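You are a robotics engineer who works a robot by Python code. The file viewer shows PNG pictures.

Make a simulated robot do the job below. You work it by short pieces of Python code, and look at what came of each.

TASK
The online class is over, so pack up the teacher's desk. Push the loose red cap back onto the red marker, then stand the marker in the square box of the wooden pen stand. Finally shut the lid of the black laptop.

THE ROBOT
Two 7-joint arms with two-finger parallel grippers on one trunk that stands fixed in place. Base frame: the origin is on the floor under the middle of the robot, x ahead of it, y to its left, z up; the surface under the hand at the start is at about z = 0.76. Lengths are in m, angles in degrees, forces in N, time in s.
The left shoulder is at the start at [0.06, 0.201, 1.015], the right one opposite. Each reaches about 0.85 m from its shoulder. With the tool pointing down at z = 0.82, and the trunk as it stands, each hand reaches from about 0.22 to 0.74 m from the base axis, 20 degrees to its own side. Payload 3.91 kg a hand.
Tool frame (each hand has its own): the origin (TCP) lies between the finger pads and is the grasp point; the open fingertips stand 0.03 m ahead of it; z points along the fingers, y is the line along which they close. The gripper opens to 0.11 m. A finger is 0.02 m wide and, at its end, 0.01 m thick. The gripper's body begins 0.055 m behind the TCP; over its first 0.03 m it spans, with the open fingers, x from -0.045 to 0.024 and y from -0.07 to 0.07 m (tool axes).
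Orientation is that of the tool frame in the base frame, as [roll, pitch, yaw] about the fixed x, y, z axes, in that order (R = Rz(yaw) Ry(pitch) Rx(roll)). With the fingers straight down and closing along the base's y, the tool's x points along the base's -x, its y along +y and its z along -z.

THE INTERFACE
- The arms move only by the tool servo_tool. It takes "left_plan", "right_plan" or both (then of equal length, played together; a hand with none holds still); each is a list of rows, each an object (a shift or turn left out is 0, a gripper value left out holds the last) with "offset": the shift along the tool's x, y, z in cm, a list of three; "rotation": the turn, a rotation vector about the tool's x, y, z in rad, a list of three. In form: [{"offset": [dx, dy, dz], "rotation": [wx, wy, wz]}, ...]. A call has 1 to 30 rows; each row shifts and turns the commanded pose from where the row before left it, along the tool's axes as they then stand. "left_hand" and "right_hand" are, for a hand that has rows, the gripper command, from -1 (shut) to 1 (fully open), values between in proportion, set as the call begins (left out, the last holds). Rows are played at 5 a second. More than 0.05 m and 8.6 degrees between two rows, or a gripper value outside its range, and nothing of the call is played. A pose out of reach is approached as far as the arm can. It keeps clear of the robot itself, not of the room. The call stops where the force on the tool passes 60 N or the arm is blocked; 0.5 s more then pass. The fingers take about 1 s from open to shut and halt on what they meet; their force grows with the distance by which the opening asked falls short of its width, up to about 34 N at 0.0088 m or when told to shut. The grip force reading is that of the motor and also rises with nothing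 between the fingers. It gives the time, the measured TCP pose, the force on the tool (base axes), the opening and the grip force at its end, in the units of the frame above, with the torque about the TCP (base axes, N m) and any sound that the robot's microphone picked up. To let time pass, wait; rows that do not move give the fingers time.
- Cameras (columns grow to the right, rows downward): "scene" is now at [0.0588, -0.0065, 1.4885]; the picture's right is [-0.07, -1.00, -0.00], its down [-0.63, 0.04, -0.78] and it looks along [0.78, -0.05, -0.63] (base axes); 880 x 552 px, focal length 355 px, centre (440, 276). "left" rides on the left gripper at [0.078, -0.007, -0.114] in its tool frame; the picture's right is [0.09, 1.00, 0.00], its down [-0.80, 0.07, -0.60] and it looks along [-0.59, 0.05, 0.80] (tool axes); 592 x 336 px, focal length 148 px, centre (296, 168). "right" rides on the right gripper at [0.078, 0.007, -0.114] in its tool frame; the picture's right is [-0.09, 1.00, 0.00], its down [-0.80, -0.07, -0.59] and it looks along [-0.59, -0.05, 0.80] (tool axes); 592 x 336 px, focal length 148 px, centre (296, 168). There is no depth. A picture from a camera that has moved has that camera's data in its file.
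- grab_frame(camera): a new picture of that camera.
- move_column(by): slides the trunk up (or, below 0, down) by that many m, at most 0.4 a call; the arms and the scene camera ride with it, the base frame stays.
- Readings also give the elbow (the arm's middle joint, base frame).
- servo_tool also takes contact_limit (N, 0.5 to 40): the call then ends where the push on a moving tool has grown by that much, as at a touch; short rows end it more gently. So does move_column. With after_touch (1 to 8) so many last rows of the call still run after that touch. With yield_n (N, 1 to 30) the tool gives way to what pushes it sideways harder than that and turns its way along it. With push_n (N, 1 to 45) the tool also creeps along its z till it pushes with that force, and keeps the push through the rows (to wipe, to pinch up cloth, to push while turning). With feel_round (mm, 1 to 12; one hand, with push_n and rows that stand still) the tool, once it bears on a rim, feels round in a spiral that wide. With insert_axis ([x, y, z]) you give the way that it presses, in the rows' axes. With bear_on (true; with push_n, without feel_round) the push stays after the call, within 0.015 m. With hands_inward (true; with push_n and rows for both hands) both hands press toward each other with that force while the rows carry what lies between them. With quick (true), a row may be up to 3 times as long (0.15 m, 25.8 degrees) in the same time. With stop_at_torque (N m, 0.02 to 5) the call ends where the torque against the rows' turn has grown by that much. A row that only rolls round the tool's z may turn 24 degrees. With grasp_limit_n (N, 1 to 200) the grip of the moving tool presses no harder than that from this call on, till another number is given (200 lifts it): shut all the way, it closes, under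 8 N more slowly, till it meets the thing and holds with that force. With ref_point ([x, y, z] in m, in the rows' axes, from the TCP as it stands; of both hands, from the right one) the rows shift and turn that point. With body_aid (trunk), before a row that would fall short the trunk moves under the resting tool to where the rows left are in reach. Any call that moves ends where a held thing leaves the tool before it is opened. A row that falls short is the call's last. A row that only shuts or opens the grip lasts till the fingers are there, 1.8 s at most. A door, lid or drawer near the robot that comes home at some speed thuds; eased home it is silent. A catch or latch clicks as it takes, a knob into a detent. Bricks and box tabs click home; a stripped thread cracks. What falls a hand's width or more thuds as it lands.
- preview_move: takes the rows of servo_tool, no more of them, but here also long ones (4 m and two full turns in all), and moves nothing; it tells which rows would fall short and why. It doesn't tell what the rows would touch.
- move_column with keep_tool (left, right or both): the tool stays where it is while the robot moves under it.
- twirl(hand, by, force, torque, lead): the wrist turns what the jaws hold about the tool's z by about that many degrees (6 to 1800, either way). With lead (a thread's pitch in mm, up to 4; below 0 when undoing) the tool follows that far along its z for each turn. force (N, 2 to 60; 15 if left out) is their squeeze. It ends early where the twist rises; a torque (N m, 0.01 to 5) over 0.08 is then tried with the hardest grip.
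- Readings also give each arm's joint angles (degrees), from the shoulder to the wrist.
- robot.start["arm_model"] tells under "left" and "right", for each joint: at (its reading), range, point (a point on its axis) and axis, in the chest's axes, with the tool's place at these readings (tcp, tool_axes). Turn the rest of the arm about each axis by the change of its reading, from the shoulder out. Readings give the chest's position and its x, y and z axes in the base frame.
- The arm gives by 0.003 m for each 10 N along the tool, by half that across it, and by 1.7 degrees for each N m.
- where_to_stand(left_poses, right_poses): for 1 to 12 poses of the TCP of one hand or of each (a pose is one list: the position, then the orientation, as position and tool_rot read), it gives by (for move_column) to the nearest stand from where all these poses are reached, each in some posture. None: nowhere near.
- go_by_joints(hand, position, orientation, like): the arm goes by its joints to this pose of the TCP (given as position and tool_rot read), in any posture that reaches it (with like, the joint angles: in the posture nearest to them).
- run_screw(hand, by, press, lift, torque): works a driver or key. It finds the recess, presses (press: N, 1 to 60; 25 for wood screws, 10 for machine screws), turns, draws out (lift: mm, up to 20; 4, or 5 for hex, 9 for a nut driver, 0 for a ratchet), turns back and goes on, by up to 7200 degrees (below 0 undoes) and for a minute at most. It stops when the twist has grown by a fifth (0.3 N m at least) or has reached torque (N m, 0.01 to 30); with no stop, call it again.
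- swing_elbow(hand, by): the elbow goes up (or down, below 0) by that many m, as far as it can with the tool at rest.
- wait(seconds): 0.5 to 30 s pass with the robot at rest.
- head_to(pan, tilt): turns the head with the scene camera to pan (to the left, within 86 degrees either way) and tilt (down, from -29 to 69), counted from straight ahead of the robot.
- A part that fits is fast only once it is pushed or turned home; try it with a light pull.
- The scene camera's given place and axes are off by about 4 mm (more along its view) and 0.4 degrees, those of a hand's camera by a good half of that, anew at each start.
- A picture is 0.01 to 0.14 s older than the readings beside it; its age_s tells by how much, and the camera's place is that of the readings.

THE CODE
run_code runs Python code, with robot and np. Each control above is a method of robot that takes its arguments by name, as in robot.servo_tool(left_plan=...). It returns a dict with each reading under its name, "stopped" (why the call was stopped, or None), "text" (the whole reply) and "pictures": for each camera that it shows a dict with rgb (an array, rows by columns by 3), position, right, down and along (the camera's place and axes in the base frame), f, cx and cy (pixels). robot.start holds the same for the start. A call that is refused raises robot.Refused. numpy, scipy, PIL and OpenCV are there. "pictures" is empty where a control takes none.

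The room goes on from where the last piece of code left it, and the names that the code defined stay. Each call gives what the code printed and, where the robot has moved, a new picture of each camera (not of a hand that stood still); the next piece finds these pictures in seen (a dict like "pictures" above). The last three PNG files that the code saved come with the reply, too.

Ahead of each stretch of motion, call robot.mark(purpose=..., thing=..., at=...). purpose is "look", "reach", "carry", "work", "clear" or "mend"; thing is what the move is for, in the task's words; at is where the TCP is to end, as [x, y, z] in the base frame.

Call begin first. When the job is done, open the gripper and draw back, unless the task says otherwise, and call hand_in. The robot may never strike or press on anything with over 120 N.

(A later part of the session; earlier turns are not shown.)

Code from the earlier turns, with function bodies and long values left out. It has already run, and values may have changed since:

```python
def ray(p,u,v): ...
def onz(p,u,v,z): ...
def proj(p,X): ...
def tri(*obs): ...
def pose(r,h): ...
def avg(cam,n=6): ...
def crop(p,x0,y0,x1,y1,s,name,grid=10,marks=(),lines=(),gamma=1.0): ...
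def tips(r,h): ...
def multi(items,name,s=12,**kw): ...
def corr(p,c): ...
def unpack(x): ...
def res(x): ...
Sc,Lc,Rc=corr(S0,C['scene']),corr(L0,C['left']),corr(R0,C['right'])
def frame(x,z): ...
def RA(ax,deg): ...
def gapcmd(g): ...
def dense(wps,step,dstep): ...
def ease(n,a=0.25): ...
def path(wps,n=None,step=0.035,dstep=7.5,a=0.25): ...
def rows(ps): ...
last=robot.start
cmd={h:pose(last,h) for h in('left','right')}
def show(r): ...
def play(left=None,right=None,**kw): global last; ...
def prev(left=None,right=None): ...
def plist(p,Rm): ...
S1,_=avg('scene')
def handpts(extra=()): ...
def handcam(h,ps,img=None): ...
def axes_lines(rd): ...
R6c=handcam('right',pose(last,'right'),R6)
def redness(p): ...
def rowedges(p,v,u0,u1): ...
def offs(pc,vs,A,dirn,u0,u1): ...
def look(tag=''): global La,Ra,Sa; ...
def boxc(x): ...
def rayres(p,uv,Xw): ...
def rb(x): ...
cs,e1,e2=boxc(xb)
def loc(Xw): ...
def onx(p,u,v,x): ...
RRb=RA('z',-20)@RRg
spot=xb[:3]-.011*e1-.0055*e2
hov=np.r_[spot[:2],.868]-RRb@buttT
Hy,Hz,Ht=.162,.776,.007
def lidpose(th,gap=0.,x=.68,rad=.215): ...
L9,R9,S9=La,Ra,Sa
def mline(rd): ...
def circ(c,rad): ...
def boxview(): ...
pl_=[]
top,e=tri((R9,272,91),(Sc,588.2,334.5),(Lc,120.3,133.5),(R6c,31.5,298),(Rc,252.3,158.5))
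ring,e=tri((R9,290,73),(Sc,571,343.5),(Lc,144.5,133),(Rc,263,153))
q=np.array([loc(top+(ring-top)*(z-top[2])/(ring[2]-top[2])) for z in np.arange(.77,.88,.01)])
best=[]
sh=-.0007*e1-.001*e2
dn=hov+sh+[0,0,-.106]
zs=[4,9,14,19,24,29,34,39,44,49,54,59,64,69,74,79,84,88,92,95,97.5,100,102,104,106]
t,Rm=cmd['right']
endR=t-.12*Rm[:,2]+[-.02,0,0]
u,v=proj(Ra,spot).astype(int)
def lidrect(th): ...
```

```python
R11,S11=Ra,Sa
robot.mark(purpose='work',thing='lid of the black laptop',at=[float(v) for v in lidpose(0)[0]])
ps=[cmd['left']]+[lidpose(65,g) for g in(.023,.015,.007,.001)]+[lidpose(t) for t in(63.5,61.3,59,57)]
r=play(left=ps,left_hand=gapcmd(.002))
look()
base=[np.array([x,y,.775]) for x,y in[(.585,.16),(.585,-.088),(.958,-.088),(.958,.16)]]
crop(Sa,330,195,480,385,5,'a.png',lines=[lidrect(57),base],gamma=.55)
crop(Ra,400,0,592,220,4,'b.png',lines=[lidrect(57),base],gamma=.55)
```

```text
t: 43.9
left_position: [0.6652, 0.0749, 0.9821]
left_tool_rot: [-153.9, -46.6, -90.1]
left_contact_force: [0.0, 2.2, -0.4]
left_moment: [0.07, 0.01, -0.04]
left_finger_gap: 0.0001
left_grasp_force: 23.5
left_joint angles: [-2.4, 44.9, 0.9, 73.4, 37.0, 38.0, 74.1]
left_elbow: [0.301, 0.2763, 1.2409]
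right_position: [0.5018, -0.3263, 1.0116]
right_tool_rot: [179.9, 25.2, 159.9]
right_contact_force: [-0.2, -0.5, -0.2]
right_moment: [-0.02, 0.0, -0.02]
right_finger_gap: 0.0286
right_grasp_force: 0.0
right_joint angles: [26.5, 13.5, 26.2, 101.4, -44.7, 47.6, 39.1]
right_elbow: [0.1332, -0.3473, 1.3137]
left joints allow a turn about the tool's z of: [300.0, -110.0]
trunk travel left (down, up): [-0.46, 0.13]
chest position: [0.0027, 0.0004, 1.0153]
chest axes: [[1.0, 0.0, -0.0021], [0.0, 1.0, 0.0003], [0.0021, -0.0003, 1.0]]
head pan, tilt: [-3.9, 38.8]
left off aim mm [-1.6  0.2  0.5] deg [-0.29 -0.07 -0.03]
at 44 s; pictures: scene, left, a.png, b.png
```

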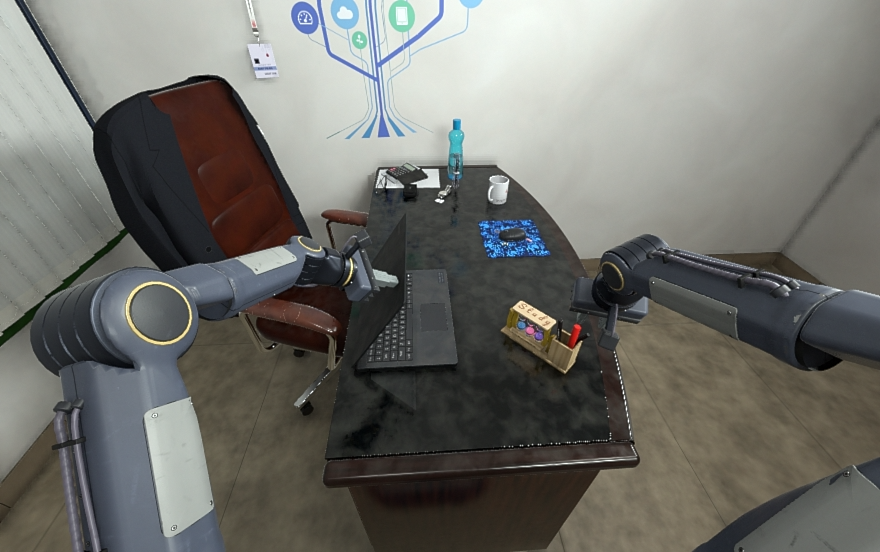

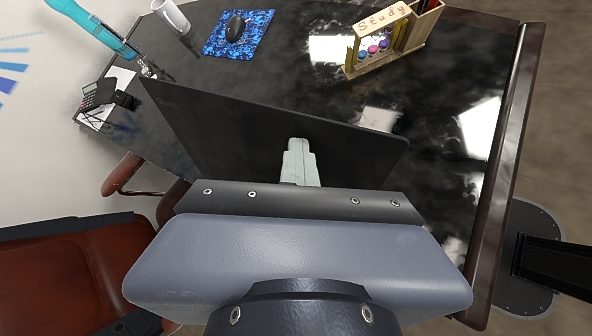

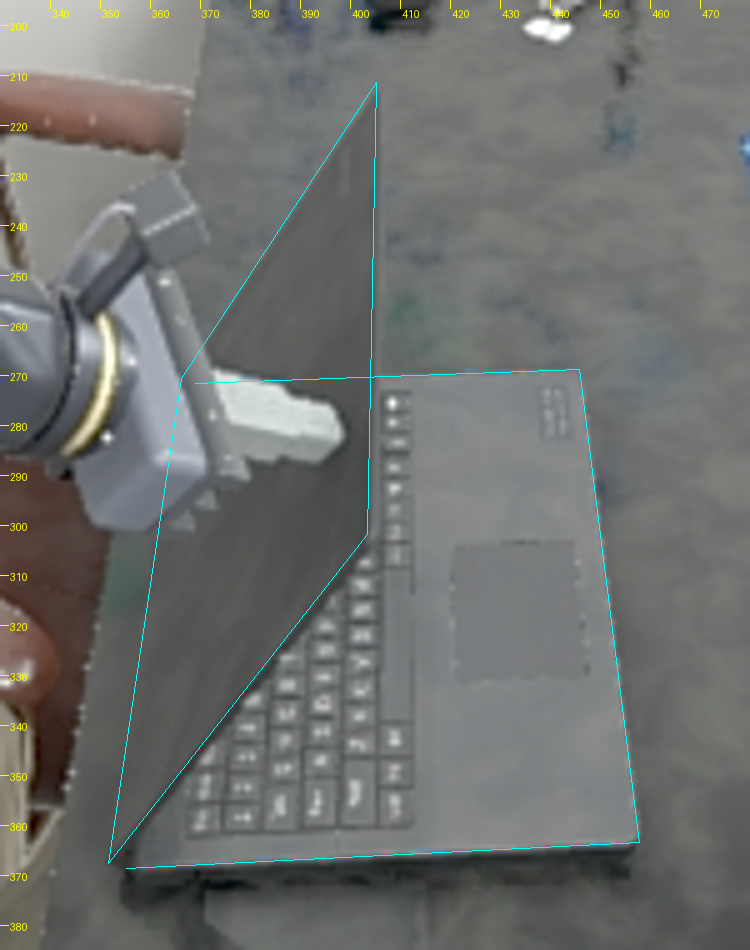

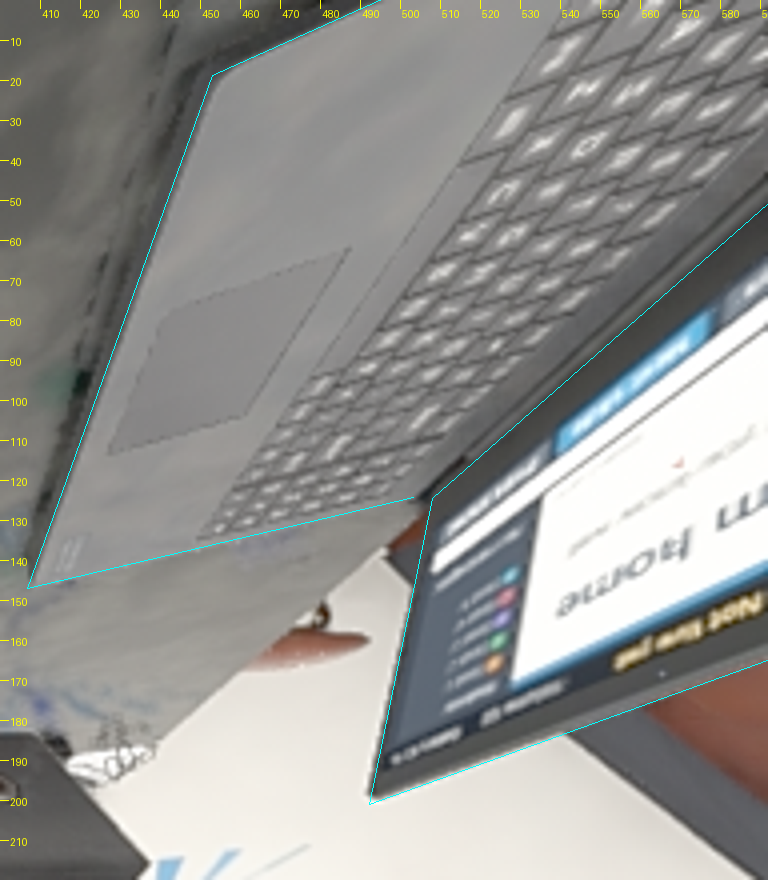

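```python
robot.mark(purpose='work',thing='lid of the black laptop',at=[float(v) for v in lidpose(0)[0]])
ths=[55.5,52.5,48,43,38,33,28,23.5,19.5,16,13,10.3,8,6,4.5,3.3]
r=play(left=[cmd['left']]+[lidpose(t) for t in ths])
if not r['stopped'] and np.linalg.norm(last['left_contact_force'])<8:
    r=play(left=[cmd['left']]+[lidpose(t) for t in(2.5,1.8,1.2,.6,0)]+[lidpose(0,g) for g in(-.0015,-.003,-.0045,-.006)],contact_limit=7)
look()
crop(Sa,330,245,480,385,6,'a.png',lines=[lidrect(0),base],gamma=.55)
crop(Ra,390,0,592,170,5,'b.png',gamma=.55)
```

```text
t: 47.9
left_position: [0.6665, -0.0431, 0.8263]
left_tool_rot: [-153.6, -21.7, -90.1]
left_contact_force: [0.3, 0.1, -0.7]
left_moment: [0.02, 0.01, 0.0]
left_finger_gap: 0.0001
left_grasp_force: 23.5
left_joint angles: [-27.9, 67.8, -20.2, 66.9, 25.3, 22.9, 93.1]
left_elbow: [0.3381, 0.1076, 1.1864]
right_position: [0.5021, -0.3277, 1.0124]
right_tool_rot: [179.8, 25.1, 159.9]
right_contact_force: [0.6, -0.6, -0.4]
right_moment: [0.03, -0.01, 0.01]
right_finger_gap: 0.0286
right_grasp_force: 0.0
right_joint angles: [26.6, 13.5, 26.2, 101.3, -44.7, 47.6, 39.0]
right_elbow: [0.1332, -0.3473, 1.3137]
left joints allow a turn about the tool's z of: [320.0, -100.0]
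trunk travel left (down, up): [-0.46, 0.13]
chest position: [0.0023, -0.0007, 1.0155]
chest axes: [[1.0, 0.0, -0.0022], [0.0, 1.0, 0.001], [0.0022, -0.001, 1.0]]
head pan, tilt: [-3.9, 38.8]
left off aim mm [-0.3 -1.1 -0.6] deg [-0.18 -0.37  0.05]
t: 50.2
left_position: [0.6651, -0.0443, 0.8167]
left_tool_rot: [-153.8, -20.0, -89.9]
left_contact_force: [-0.3, 1.8, 3.4]
left_moment: [0.08, -0.04, 0.01]
left_finger_gap: 0.0001
left_grasp_force: 23.7
left_joint angles: [-29.1, 69.6, -21.9, 66.1, 24.9, 22.8, 94.4]
left_elbow: [0.3341, 0.0992, 1.1785]
right_position: [0.5021, -0.3276, 1.0124]
right_tool_rot: [179.8, 25.1, 159.8]
right_contact_force: [-0.2, -0.1, 0.1]
right_moment: [0.03, 0.01, -0.04]
right_finger_gap: 0.0286
right_grasp_force: 0.1
right_joint angles: [26.6, 13.5, 26.2, 101.3, -44.7, 47.6, 38.9]
right_elbow: [0.1332, -0.3473, 1.3137]
left joints allow a turn about the tool's z of: [320.0, -100.0]
trunk travel left (down, up): [-0.46, 0.13]
chest position: [0.0021, -0.0005, 1.0155]
chest axes: [[1.0, 0.0, -0.002], [0.0, 1.0, 0.0008], [0.002, -0.0008, 1.0]]
head pan, tilt: [-3.9, 38.8]
stopped in row 9 (left hand): the force on the tool changed by as much as was asked; the commanded pose now lies on the row's line, as far along as the tool got
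left off aim mm [-1.7 -0.5  7.6] deg [ 0.   -0.19  0.17]
at 50 s; pictures: scene, left, a.png, b.png
```

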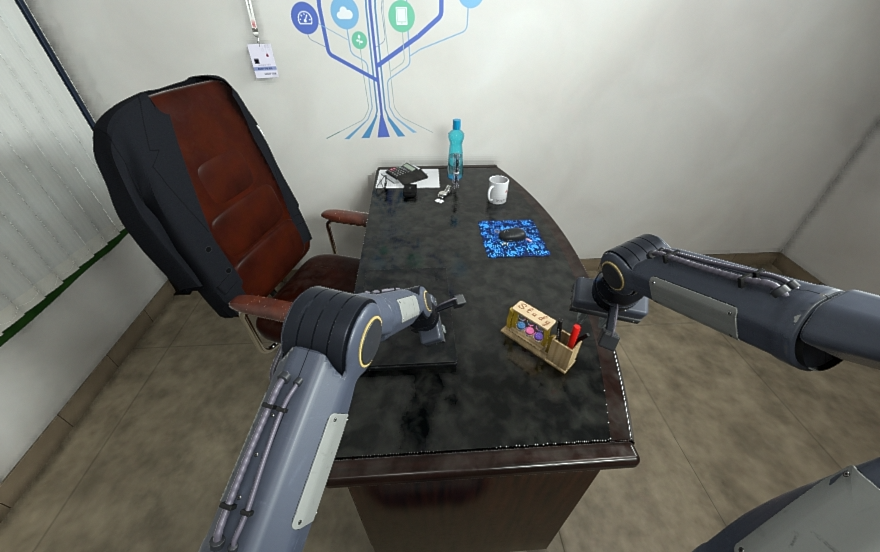

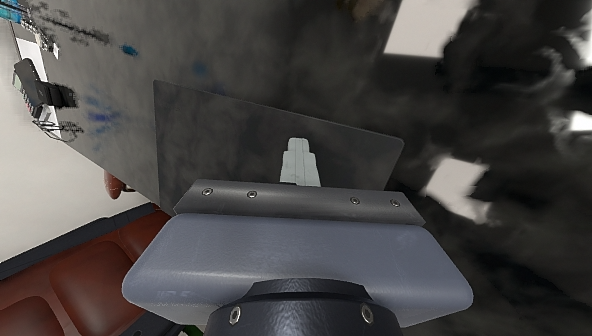

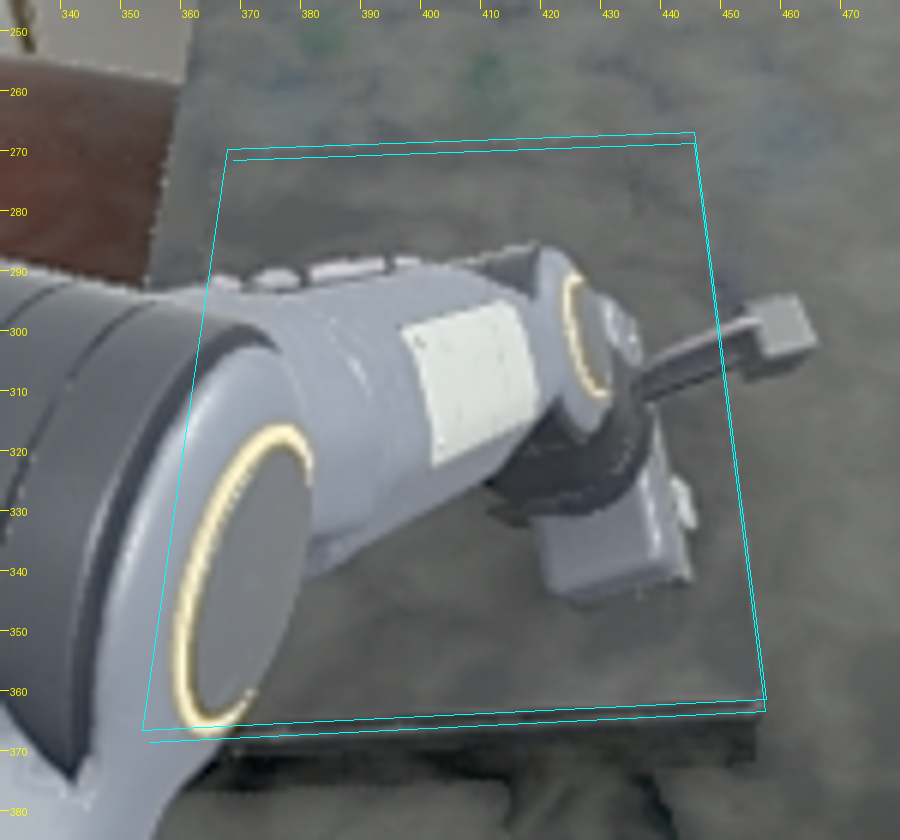

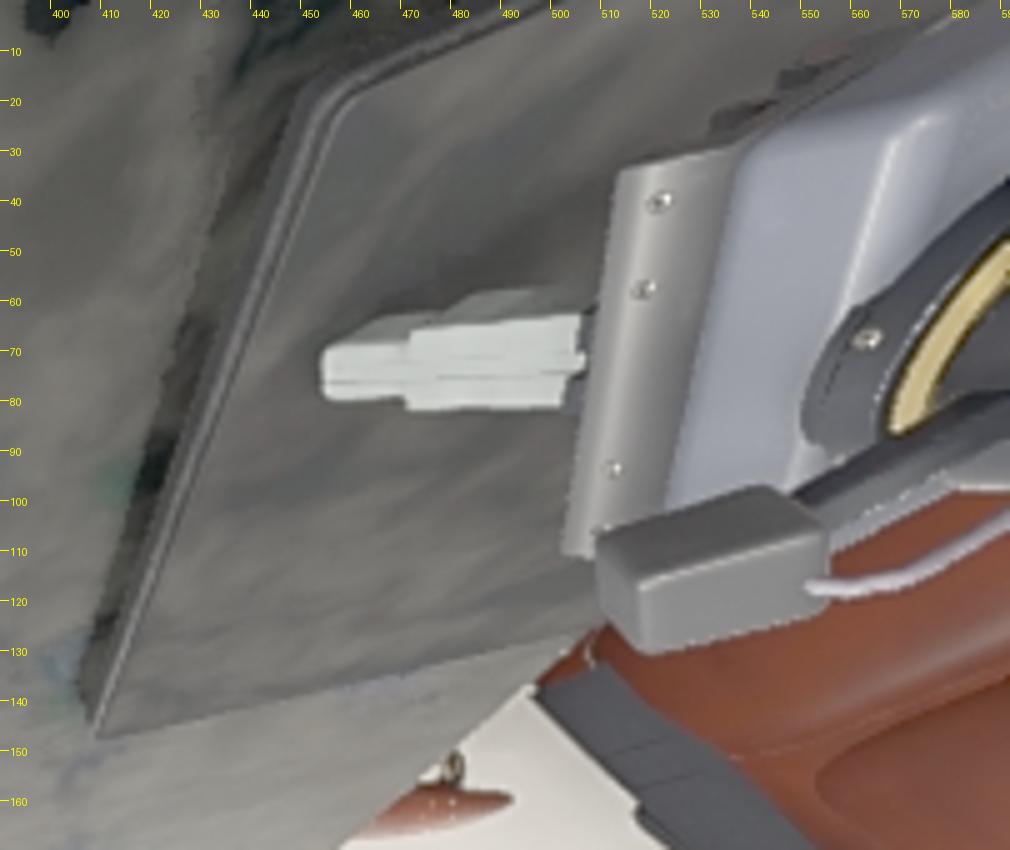

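```python
R12=Ra
t,Rm=cmd['left'];endL=np.array([.50,.19,1.04])
robot.mark(purpose='clear',thing='lid of the black laptop',at=[float(v) for v in endL])
pL=path([cmd['left'],(t+[-.012,.012,.05],Rm),(endL,Rm)],n=13,a=.2)
print(np.array([p for p,_ in pL[:5]]))
r=play(pL,[cmd['right']]*len(pL),left_hand=1,right_hand=1)
look()
crop(Sa,330,245,620,400,4,'a.png',grid=20,gamma=.55)
multi([(R12,395,0,510,160),(Ra,395,0,510,160)],'b.png',5,gamma=.55)
multi([(S1,360,110,570,270),(Sa,360,110,570,270)],'c.png',3,grid=20)
```

```text
[[ 0.6651 -0.0443  0.8167]
 [ 0.6638 -0.0431  0.8237]
 [ 0.6594 -0.039   0.8447]
 [ 0.6507 -0.0297  0.8728]
 [ 0.6395 -0.0165  0.8988]]
t: 53.3
left_position: [0.5004, 0.1904, 1.0394]
left_tool_rot: [-153.8, -20.3, -90.0]
left_contact_force: [-0.5, 0.9, -0.7]
left_moment: [0.0, 0.03, -0.01]
left_finger_gap: 0.1099
left_grasp_force: 0.1
left_joint angles: [-33.4, 12.9, -35.5, 103.4, 11.7, 40.1, 83.1]
left_elbow: [0.1182, 0.2757, 1.3406]
right_position: [0.502, -0.3273, 1.0124]
right_tool_rot: [179.8, 25.0, 159.8]
right_contact_force: [-1.3, -0.3, 0.0]
right_moment: [-0.02, 0.0, 0.0]
right_finger_gap: 0.1094
right_grasp_force: 0.0
right_joint angles: [26.7, 13.7, 26.2, 101.0, -44.3, 47.8, 38.6]
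right_elbow: [0.1329, -0.3461, 1.3103]
left joints allow a turn about the tool's z of: [270.0, -130.0]
right joints allow a turn about the tool's z of: [140.0, -220.0]
trunk travel left (down, up): [-0.46, 0.13]
chest position: [0.002, -0.0011, 1.0149]
chest axes: [[1.0, 0.0, -0.0016], [0.0, 1.0, 0.0003], [0.0016, -0.0003, 1.0]]
head pan, tilt: [-3.9, 38.8]
left off aim mm [ 0.4  0.4 -0.6] deg [-0.3 -0.  -0.1]
right off aim mm [2.5 3.1 0.3] deg [ 0.15  0.16 -0.06]
at 53 s; pictures: scene, right, left, a.png, b.png, c.png
```

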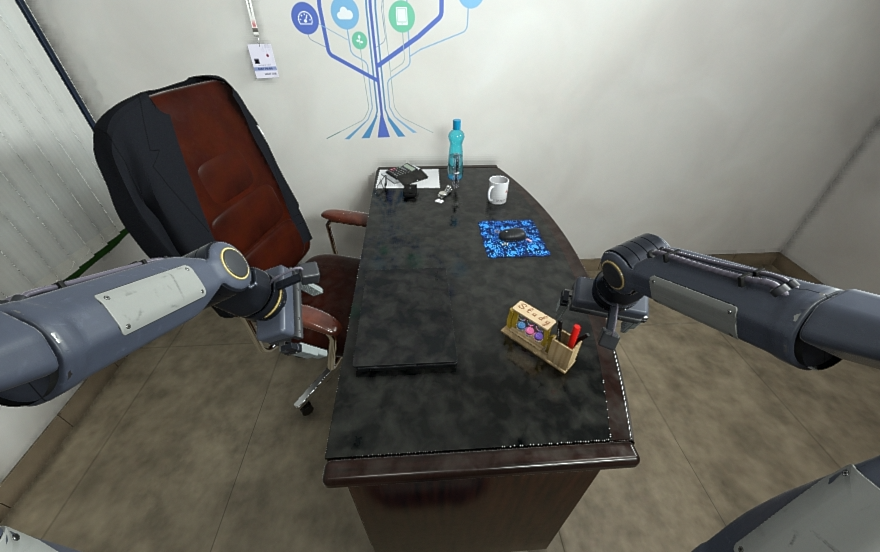

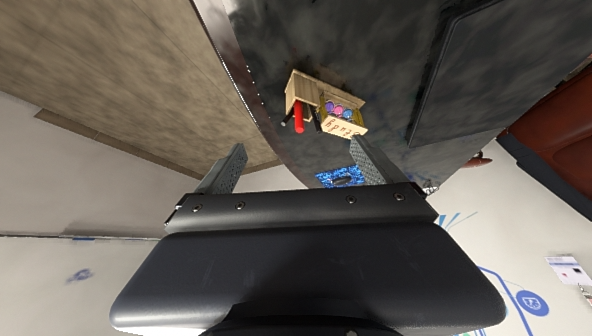

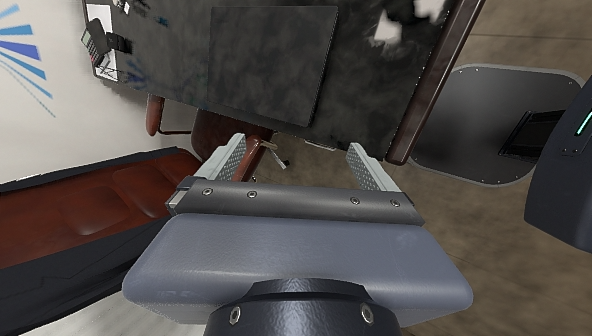

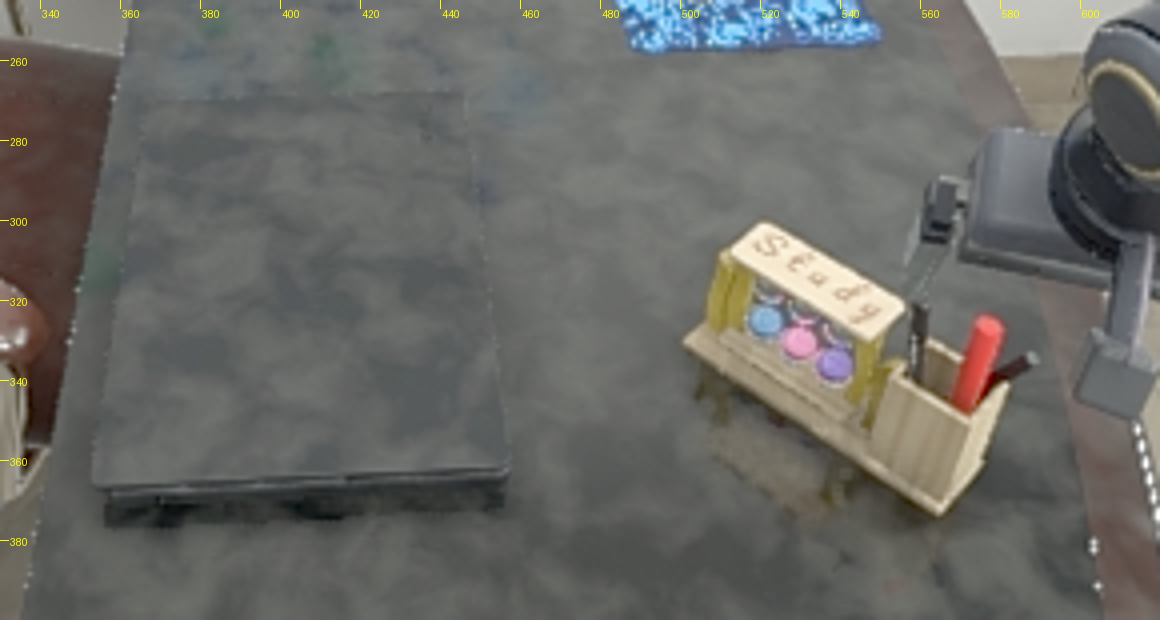

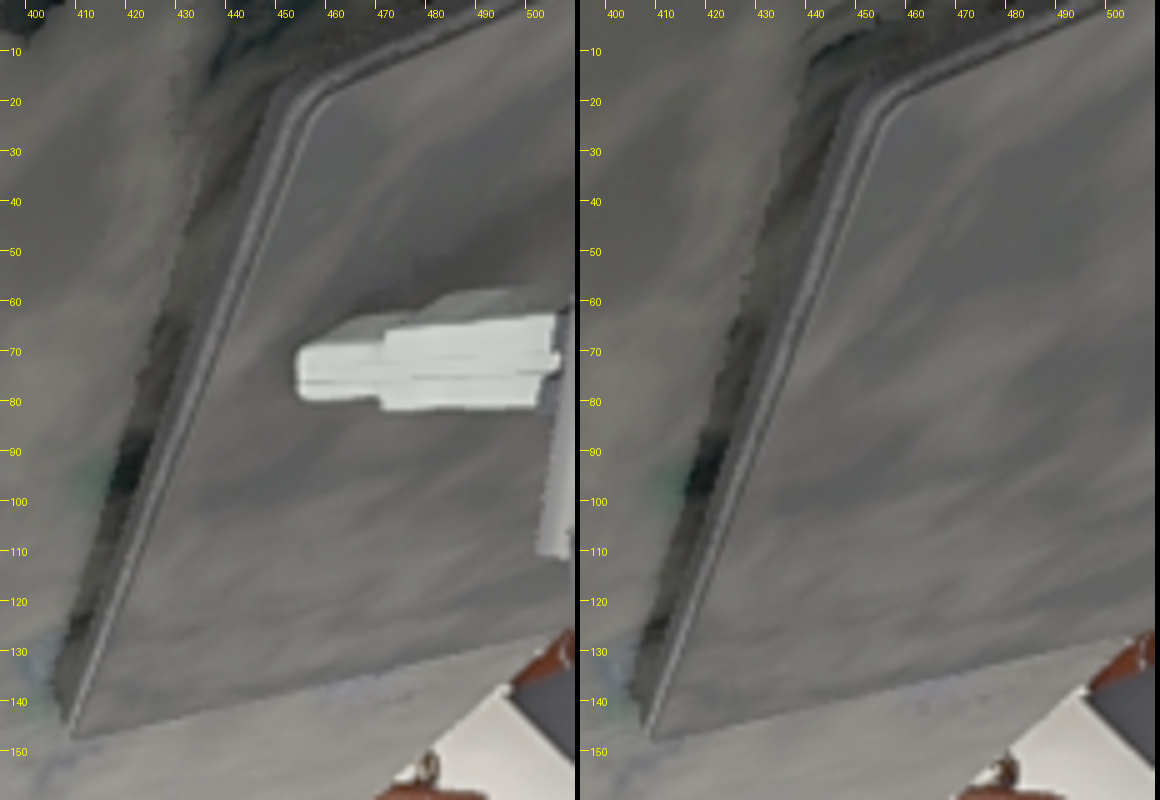

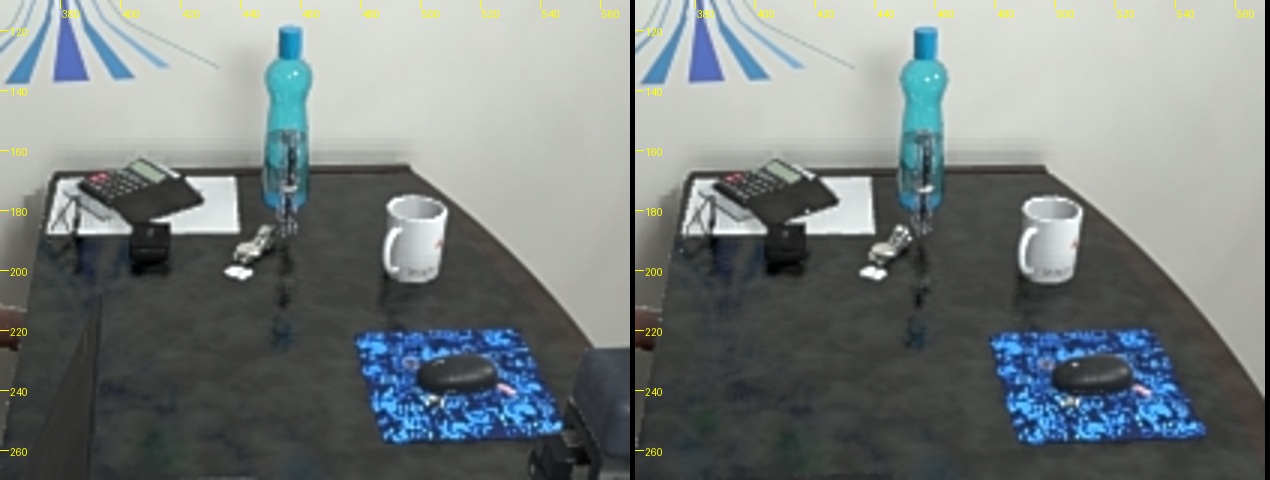

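Request:
hand_in()

```text
Handed in.
```

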